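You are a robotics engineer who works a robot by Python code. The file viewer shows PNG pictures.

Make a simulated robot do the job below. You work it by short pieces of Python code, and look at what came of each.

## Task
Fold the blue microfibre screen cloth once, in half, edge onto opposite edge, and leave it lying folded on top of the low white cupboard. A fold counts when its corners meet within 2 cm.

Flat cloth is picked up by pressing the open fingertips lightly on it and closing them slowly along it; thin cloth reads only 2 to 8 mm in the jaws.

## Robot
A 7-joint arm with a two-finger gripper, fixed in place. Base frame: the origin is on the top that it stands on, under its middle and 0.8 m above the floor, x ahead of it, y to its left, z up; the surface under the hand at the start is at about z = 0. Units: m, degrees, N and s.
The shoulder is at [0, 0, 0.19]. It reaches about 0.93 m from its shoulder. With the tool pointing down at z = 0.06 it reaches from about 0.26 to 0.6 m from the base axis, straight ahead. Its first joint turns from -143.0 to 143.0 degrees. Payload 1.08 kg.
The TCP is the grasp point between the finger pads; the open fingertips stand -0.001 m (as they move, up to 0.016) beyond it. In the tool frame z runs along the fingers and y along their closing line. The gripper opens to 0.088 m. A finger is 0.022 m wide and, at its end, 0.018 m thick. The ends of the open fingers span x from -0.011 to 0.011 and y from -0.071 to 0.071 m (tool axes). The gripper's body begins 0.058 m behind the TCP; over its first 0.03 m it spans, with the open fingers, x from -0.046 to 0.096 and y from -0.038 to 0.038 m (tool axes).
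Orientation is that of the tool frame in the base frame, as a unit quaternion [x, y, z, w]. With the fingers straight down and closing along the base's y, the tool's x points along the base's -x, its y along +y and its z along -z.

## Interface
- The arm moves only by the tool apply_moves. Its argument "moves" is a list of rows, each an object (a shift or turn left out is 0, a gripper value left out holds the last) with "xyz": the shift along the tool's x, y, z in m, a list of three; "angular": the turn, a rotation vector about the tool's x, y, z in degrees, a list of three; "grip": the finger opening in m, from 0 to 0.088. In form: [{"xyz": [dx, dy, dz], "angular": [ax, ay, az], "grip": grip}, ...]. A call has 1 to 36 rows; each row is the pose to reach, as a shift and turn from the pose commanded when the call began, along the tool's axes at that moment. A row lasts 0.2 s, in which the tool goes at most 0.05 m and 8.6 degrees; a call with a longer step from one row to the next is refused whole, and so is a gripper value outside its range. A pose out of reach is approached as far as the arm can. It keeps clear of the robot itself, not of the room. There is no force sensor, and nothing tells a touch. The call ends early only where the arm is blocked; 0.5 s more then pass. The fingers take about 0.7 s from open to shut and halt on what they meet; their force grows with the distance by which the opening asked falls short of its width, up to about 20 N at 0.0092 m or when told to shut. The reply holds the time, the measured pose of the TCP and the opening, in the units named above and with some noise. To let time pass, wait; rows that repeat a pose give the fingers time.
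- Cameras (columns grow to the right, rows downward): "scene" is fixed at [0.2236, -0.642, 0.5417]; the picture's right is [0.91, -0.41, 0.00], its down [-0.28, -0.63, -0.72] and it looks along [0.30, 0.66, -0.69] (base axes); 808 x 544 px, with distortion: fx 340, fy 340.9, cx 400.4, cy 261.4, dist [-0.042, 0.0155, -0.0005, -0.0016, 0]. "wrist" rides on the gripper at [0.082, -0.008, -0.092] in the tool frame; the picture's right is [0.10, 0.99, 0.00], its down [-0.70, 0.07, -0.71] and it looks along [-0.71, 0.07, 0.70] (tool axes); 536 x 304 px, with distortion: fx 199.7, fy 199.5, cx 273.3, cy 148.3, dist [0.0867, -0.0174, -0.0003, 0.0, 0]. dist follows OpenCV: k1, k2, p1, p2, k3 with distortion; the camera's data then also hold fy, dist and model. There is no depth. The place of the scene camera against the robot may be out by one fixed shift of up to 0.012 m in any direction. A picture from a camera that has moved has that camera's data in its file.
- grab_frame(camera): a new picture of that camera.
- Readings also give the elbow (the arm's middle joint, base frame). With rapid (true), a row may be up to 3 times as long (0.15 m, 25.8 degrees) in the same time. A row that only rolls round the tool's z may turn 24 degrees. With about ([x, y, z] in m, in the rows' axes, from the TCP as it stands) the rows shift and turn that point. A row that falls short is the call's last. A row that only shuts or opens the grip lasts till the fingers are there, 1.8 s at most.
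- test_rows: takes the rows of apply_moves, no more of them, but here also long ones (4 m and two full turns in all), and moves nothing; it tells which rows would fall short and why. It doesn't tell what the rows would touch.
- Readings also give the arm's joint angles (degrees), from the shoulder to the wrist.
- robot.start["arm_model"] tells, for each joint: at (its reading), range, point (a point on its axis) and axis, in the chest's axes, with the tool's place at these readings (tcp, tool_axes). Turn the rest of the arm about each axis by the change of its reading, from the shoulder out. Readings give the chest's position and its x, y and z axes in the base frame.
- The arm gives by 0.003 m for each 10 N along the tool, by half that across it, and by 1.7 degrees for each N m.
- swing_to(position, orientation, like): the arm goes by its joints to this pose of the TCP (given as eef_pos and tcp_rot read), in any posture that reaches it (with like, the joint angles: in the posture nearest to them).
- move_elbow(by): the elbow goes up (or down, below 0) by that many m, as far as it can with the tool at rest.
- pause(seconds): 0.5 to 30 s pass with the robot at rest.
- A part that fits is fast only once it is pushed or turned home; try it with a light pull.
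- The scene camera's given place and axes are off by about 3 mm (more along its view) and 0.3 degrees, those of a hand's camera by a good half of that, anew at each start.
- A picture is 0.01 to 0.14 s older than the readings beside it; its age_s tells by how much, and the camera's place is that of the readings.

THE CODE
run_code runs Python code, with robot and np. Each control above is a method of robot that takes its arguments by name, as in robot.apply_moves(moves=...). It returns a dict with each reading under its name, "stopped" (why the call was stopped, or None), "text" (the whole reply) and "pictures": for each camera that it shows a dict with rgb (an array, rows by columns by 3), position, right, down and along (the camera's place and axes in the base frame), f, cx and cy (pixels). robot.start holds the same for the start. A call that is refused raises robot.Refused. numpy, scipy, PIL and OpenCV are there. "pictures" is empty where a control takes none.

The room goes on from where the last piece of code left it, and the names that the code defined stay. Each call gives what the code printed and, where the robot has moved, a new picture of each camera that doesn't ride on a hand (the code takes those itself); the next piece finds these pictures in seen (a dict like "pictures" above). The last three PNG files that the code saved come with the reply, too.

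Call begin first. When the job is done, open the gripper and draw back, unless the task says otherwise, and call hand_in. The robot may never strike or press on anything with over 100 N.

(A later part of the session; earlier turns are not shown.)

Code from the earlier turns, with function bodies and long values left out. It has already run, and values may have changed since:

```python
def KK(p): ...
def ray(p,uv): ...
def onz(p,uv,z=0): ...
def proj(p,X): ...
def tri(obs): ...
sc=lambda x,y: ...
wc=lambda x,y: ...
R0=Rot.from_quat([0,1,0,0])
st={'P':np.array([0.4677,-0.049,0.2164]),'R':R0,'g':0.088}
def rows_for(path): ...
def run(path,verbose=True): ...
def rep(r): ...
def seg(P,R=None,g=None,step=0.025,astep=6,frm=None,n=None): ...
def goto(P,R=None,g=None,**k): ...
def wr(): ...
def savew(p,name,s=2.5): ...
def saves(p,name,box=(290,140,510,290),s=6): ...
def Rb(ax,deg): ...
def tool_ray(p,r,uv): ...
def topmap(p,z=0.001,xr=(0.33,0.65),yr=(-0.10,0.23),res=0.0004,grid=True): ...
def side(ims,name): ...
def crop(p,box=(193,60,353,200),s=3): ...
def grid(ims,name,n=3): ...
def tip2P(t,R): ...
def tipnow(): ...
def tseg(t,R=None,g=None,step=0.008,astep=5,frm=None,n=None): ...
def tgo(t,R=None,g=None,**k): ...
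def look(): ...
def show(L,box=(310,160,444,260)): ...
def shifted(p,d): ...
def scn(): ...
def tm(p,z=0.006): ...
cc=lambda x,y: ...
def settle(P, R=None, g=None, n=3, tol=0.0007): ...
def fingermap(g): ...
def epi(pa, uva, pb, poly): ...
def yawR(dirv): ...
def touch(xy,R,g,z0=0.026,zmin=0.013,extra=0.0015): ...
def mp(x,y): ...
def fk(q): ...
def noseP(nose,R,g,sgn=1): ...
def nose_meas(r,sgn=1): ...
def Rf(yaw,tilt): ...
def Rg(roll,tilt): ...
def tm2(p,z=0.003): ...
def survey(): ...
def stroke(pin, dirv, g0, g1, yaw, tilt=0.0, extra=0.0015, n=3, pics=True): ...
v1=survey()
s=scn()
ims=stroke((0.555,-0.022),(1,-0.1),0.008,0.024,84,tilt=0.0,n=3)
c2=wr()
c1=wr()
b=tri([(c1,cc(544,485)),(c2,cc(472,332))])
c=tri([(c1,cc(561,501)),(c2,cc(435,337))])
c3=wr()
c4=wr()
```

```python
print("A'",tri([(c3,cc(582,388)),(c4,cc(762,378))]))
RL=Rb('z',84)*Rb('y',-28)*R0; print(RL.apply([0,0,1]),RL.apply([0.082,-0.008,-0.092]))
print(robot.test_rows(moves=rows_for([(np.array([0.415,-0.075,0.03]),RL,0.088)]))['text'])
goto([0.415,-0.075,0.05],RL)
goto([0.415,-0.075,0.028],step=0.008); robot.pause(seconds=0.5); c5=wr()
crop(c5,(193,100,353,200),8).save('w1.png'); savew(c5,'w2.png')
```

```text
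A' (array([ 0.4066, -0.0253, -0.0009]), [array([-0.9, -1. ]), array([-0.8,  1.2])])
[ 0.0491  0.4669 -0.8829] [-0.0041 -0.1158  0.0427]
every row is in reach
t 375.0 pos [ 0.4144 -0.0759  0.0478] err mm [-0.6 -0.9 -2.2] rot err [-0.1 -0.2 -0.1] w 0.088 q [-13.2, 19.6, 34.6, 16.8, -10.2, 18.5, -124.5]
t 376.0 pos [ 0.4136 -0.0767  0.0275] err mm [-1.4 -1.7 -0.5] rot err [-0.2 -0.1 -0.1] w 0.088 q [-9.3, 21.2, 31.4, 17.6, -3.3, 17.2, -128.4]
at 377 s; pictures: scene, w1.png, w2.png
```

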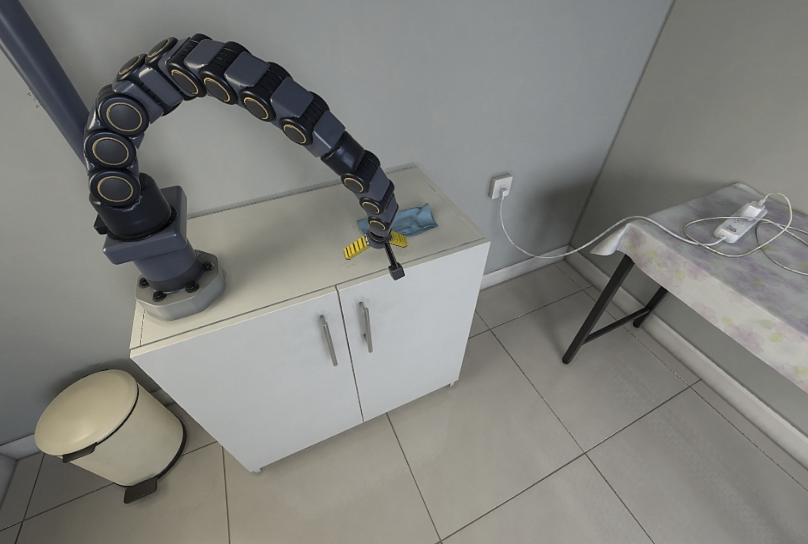

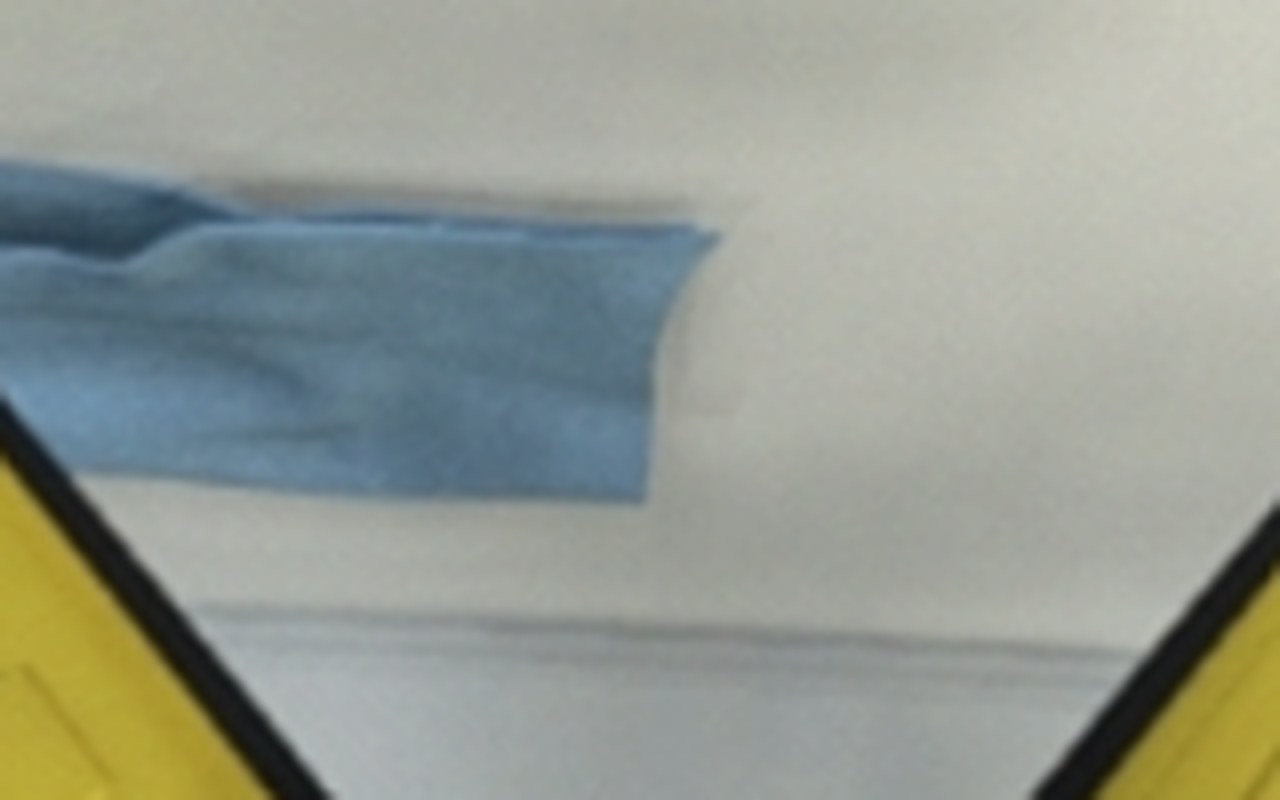

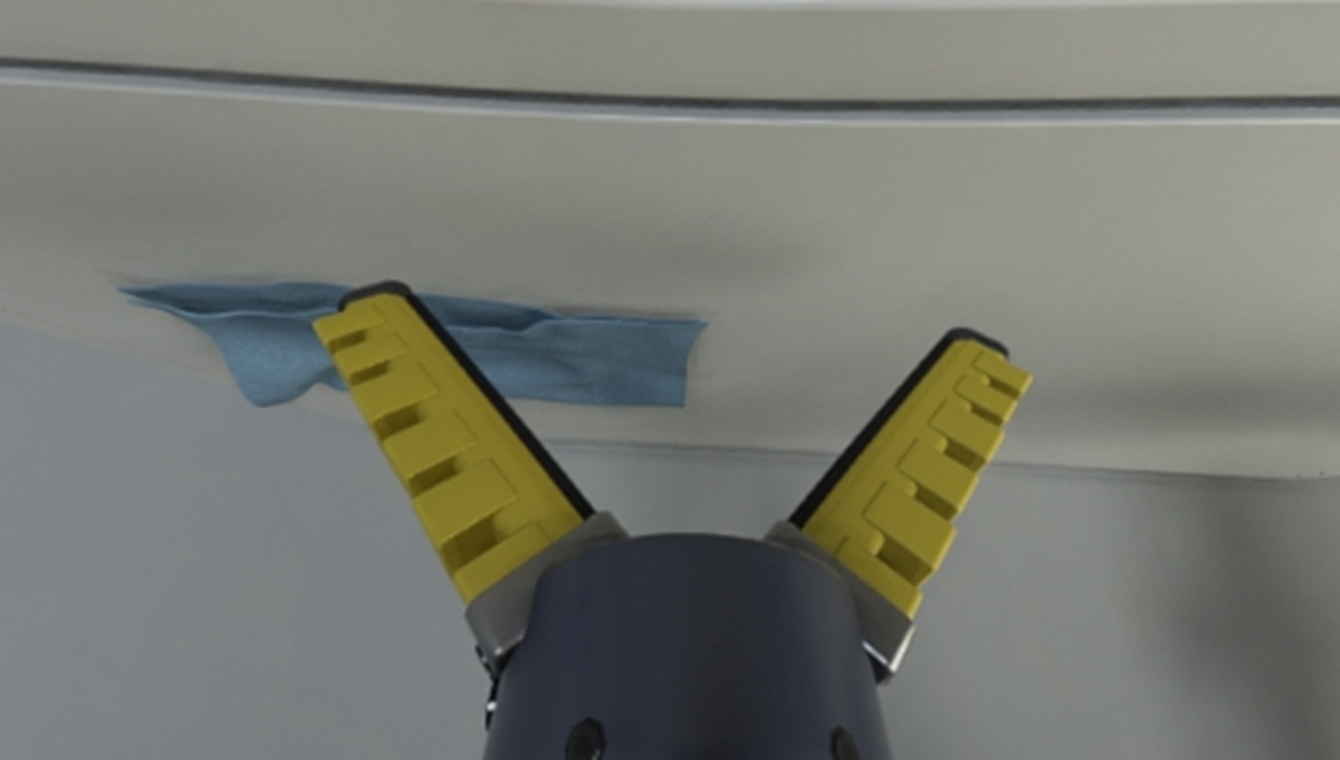

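```python
goto([0.415,-0.075,0.07],step=0.012)
goto([0.50,0.0,0.09],Rb('y',-6)*R0,0.0,astep=8)
RPp=Rb('y',-6)*R0
print(robot.test_rows(moves=rows_for([(np.array([0.606,0.038,0.018]),RPp,0.0)]))['text'])
goto([0.606,0.038,0.055],RPp)
ims=[]
for z in (0.034,0.026,0.021,0.0185):
    goto([0.606,0.038,z],step=0.004); ims.append(crop(scn(),(340,180,460,260),3.3))
robot.pause(seconds=1.5)
goto([0.606,0.038,0.065],step=0.008)
grid(ims,'g.png',4)
goto([0.57,-0.015,0.055],R0,0.088,astep=8); robot.pause(seconds=0.5); c1=wr()
goto([0.565,-0.025,0.055],Rb('z',84)*R0,0.088,astep=8); robot.pause(seconds=0.5); c2=wr()
crop(c1,(113,0,433,220),4).save('w1.png'); crop(c2,(113,0,433,220),4).save('w2.png')
```

```text
t 377.7 pos [ 0.4129 -0.0766  0.0724] err mm [-2.1 -1.6  2.4] rot err [-0.2 -0.1 -0.1] w 0.088 q [-4.8, 18.3, 29.5, 19.2, -10.0, 17.4, -120.5]
t 380.4 pos [0.4994 0.001  0.0895] err mm [-0.6  1.  -0.5] rot err [ 0.   0.4 -0.2] w 0.0 q [8.1, 19.3, -7.8, 19.0, 12.0, 13.4, -3.1]
every row is in reach
t 381.8 pos [0.6061 0.0385 0.0529] err mm [ 0.1  0.5 -2.1] rot err [ 0.   0.3 -0. ] w 0.0 q [10.8, 31.0, -10.0, 1.5, -2.0, 25.2, 9.6]
t 383.2 pos [0.6079 0.0385 0.0346] err mm [1.9 0.5 0.6] rot err [0.1 0.3 0. ] w 0.0 q [10.5, 31.8, -9.7, 1.4, -2.7, 24.6, 9.5]
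t 384.1 pos [0.6076 0.0395 0.0254] err mm [ 1.6  1.5 -0.6] rot err [0.1 0.2 0. ] w 0.0 q [10.1, 32.4, -9.5, 0.8, -3.3, 24.7, 9.4]
t 385.1 pos [0.6082 0.0388 0.0201] err mm [ 2.2  0.8 -0.9] rot err [0.1 0.2 0. ] w 0.0 q [9.9, 32.9, -9.3, 0.4, -3.7, 24.8, 9.2]
t 385.7 pos [0.6077 0.0373 0.0186] err mm [ 1.7 -0.7  0.1] rot err [0.1 0.2 0. ] w 0.0 q [9.9, 33.0, -9.2, 0.4, -3.7, 24.7, 9.1]
t 388.9 pos [0.6055 0.0371 0.0637] err mm [-0.5 -0.9 -1.3] rot err [0.1 0.2 0. ] w 0.0 q [10.8, 30.0, -10.0, 2.4, -0.9, 24.9, 9.3]
t 390.0 pos [ 0.5707 -0.0161  0.0573] err mm [ 0.7 -1.1  2.3] rot err [-0.1 -0.   0. ] w 0.0878 q [14.7, 28.0, -9.2, 6.0, 1.9, 23.9, 3.0]
t 393.0 pos [ 0.5663 -0.0246  0.0546] err mm [ 1.3  0.4 -0.4] rot err [-0.2 -0.2 -0.2] w 0.0878 q [32.2, 30.5, -20.2, 2.1, -1.1, 26.7, -75.5]
at 394 s; pictures: scene, g.png, w1.png, w2.png
```

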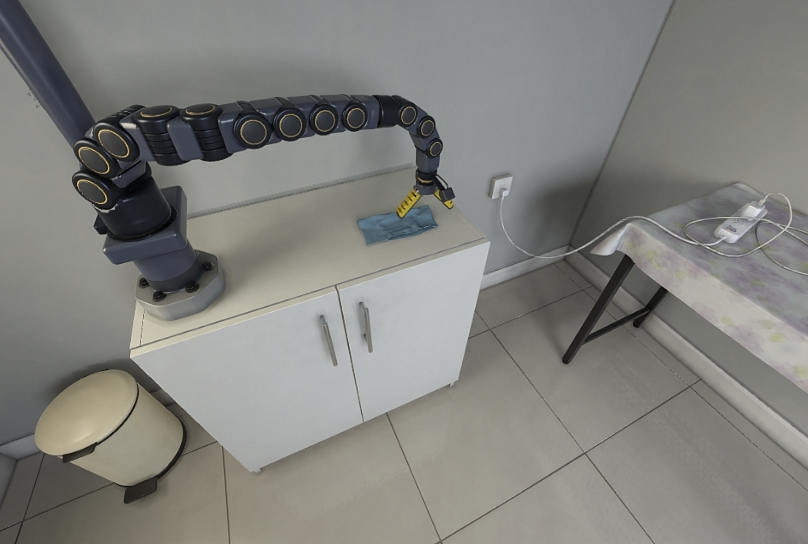

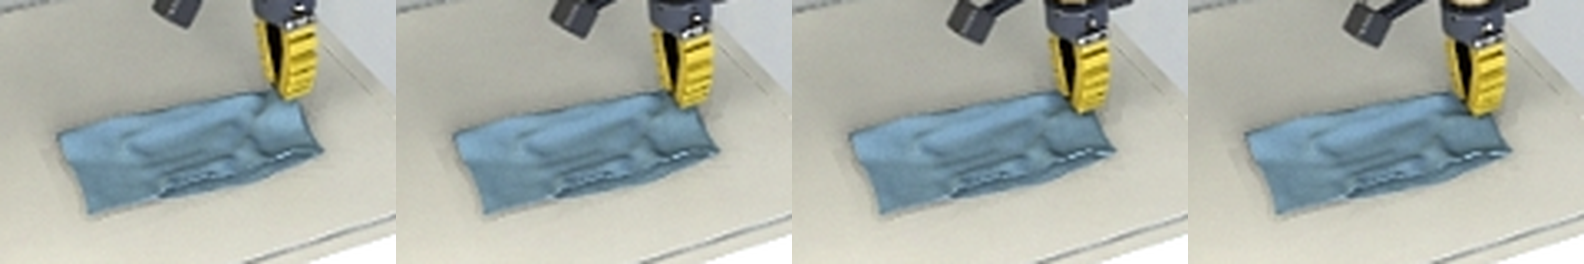

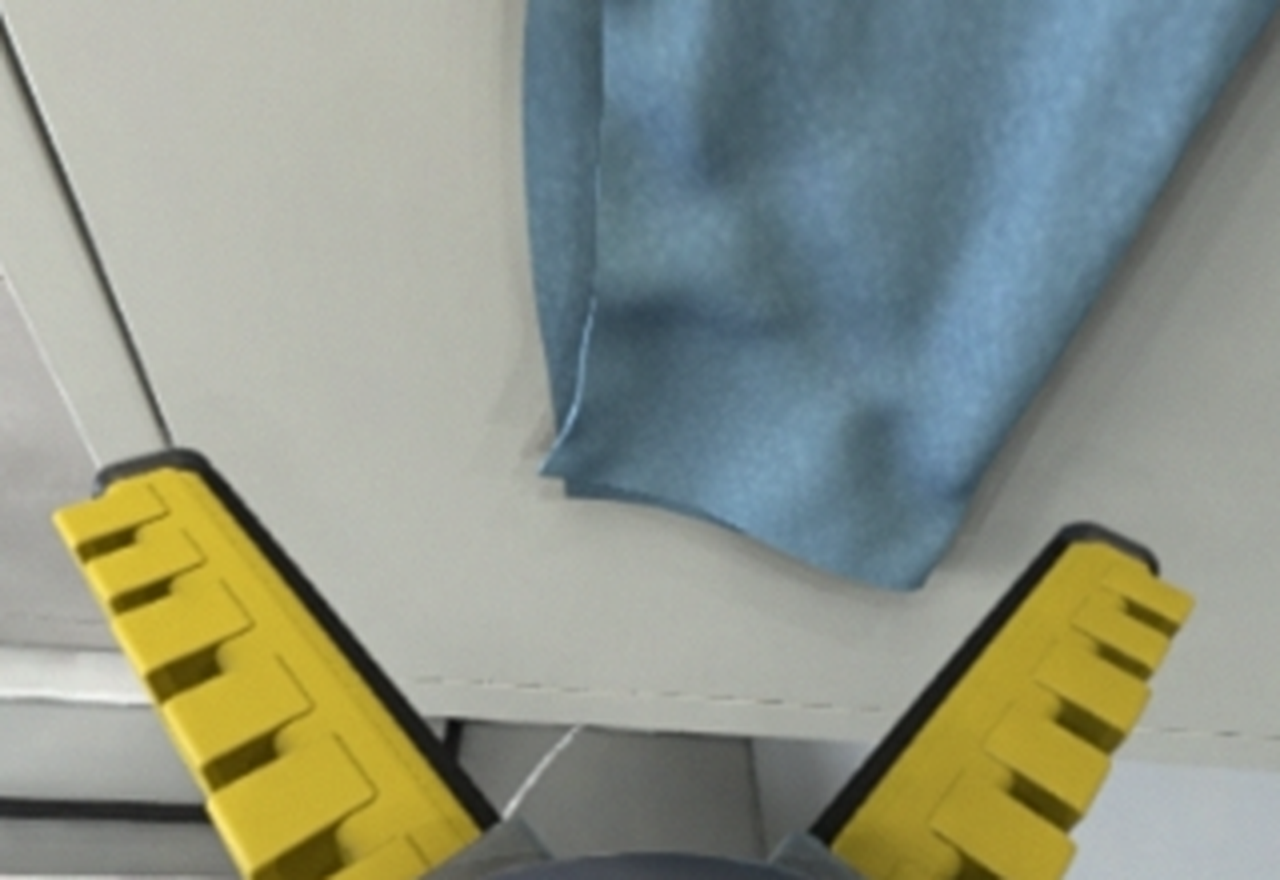

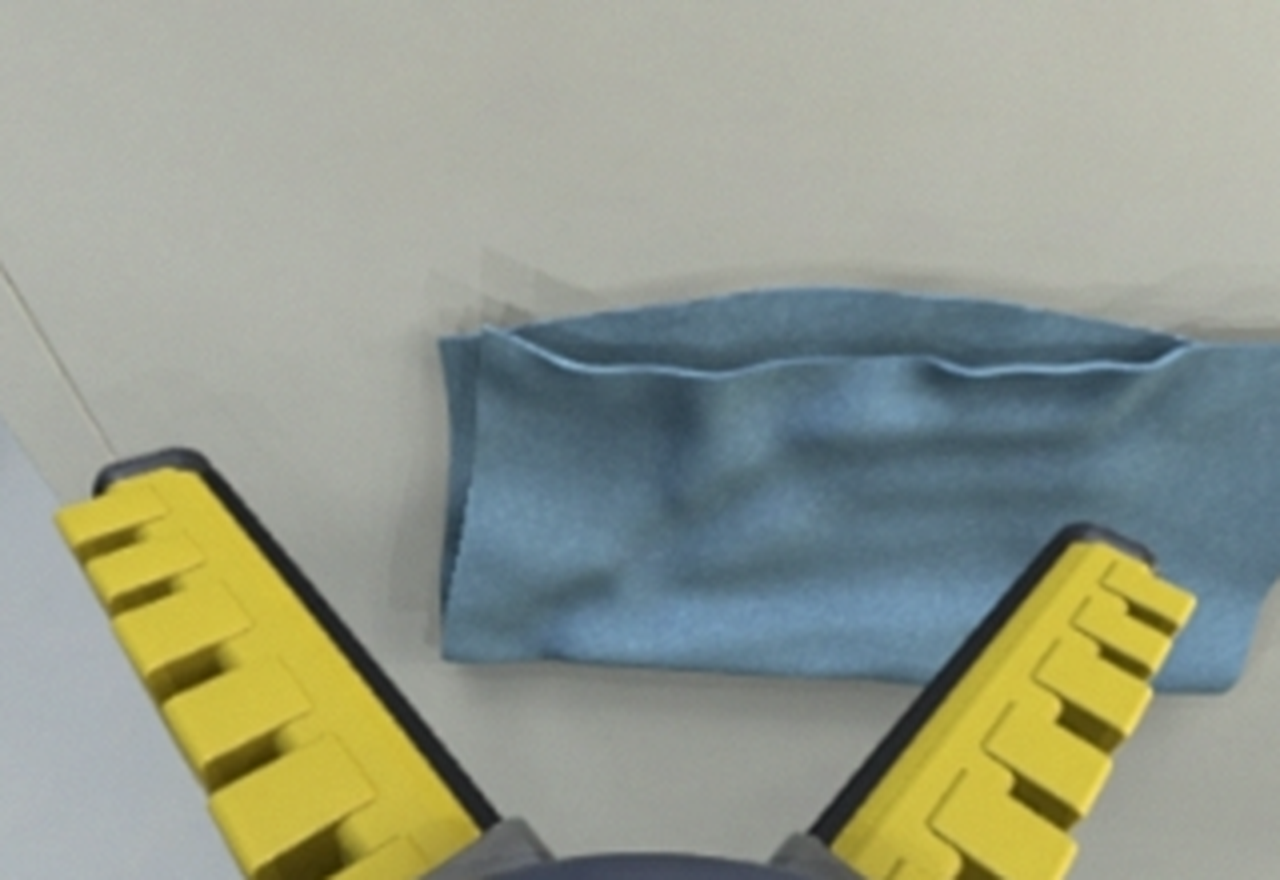

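```python
b=tri([(c1,cc(538,472)),(c2,cc(483,325))]); c=tri([(c1,cc(566,496)),(c2,cc(439,339))]); print("B'",b,"C",c,np.linalg.norm(b[0]-c[0]))
print("crease end",tri([(c1,cc(918,588)),(c2,cc(444,659))]))
goto([0.53,-0.01,0.11],step=0.02)
goto([0.49,0.015,0.125],Rb('y',22)*R0,0.088,astep=8); robot.pause(seconds=5); v1=wr()
goto([0.44,0.0,0.22],R0,0.088); robot.pause(seconds=3)
s=scn(); side([tm2(v1,0.003),tm2(s,0.003)],'m.png'); saves(s,'s.png',(320,170,454,270),8)
```

```text
B' (array([ 0.5948, -0.0361,  0.0065]), [array([0.1, 0.1]), array([ 0.1, -0.2])]) C (array([ 0.6051, -0.0302,  0.0008]), [array([-0., -0.]), array([-0.,  0.])]) 0.013210737562294204
crease end (array([0.6187, 0.0566, 0.0084]), [array([0., 0.]), array([ 0., -0.])])
t 394.9 pos [ 0.5309 -0.0092  0.1092] err mm [ 0.9  0.8 -0.8] rot err [-0.4 -0.2 -0.3] w 0.0878 q [39.8, 24.1, -27.0, 6.5, 14.5, 25.0, -74.6]
t 397.5 pos [0.4885 0.0147 0.1254] err mm [-1.5 -0.3  0.4] rot err [-0.1  0.  -0.3] w 0.0878 q [13.7, 25.8, -10.4, 5.3, 6.8, 34.2, 6.3]
t 403.9 pos [0.4401 0.001  0.217 ] err mm [ 0.1  1.  -3. ] rot err [ 0.  -0.1  0.1] w 0.0878 q [9.3, 11.9, -9.3, 21.0, 17.4, 19.9, -7.1]
at 407 s; pictures: scene, m.png, s.png
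```

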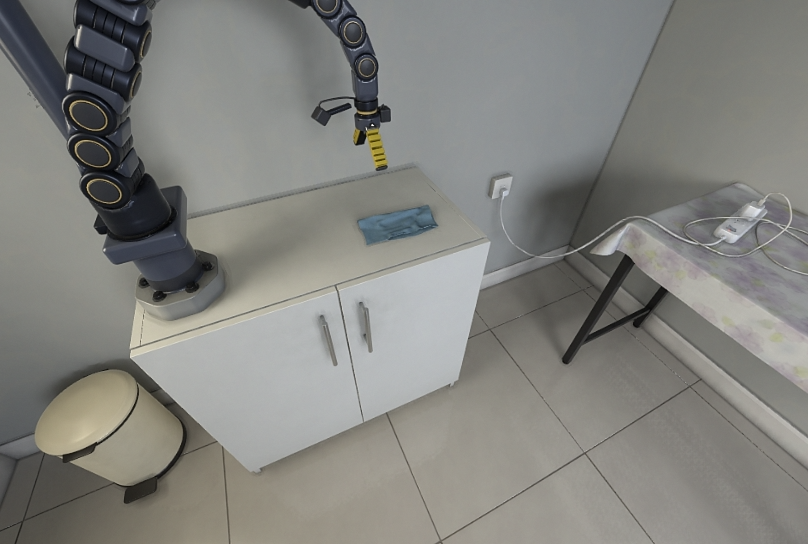

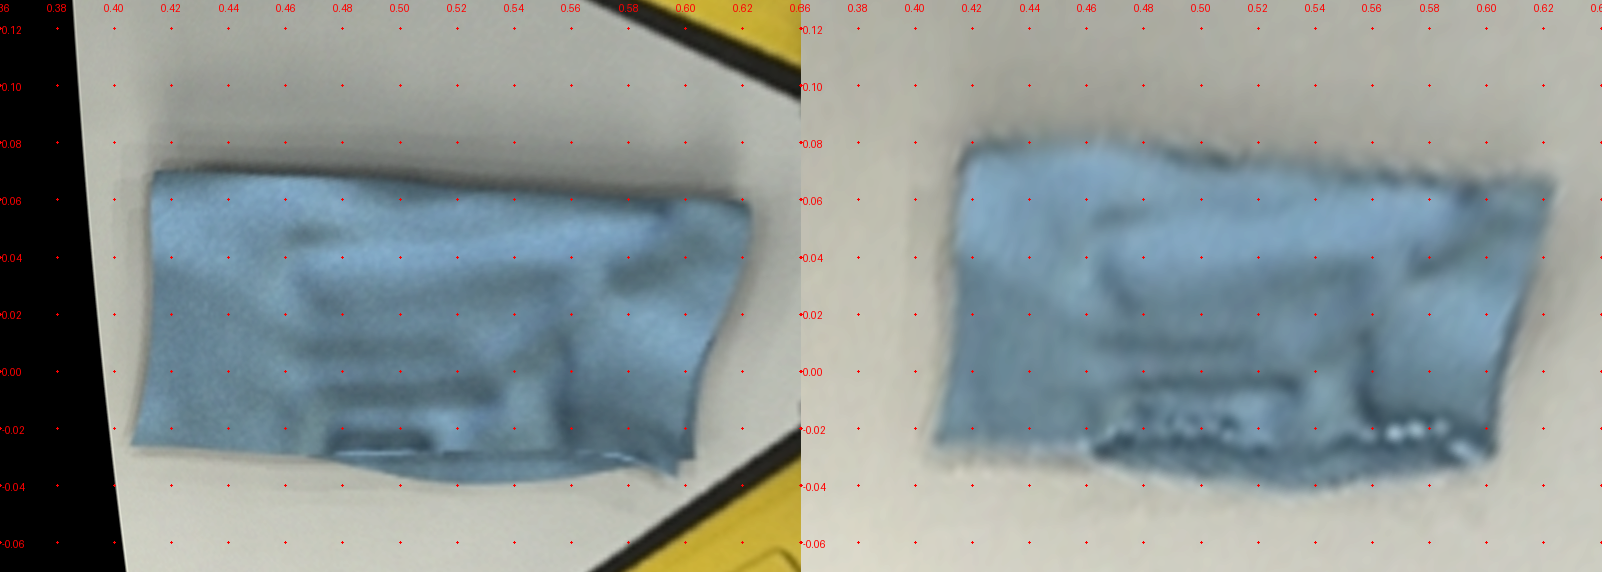

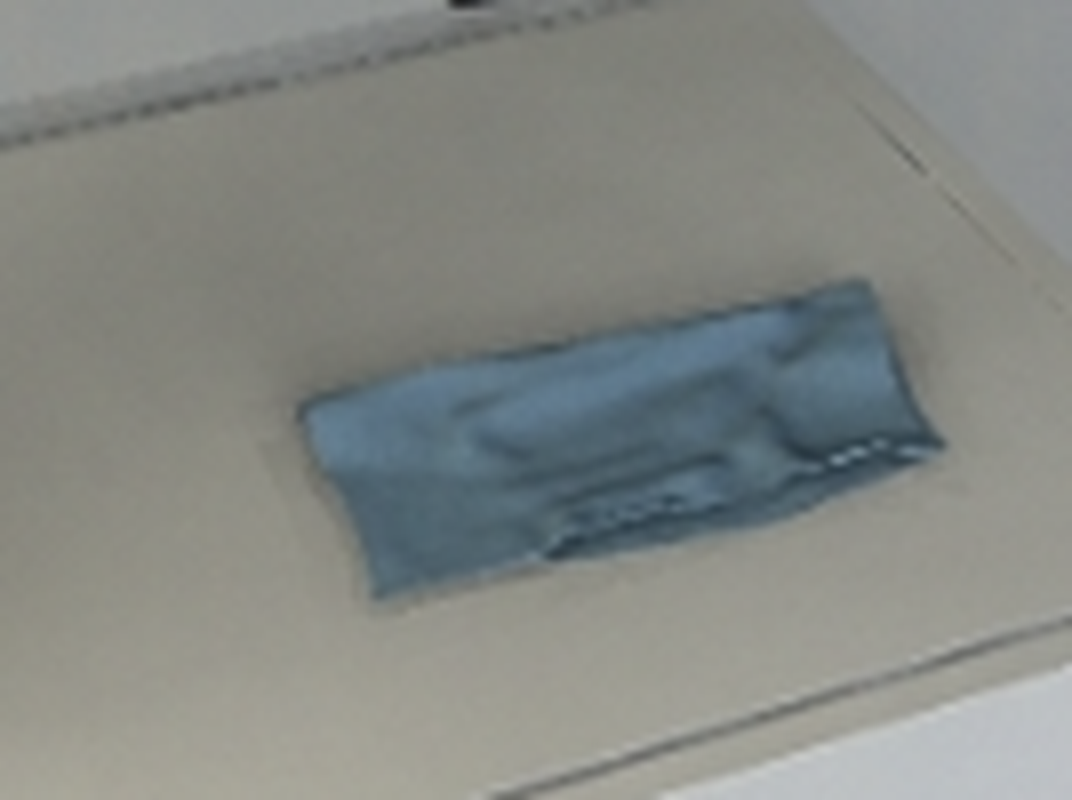

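Request:
hand_in()

```text
Handed in.
```

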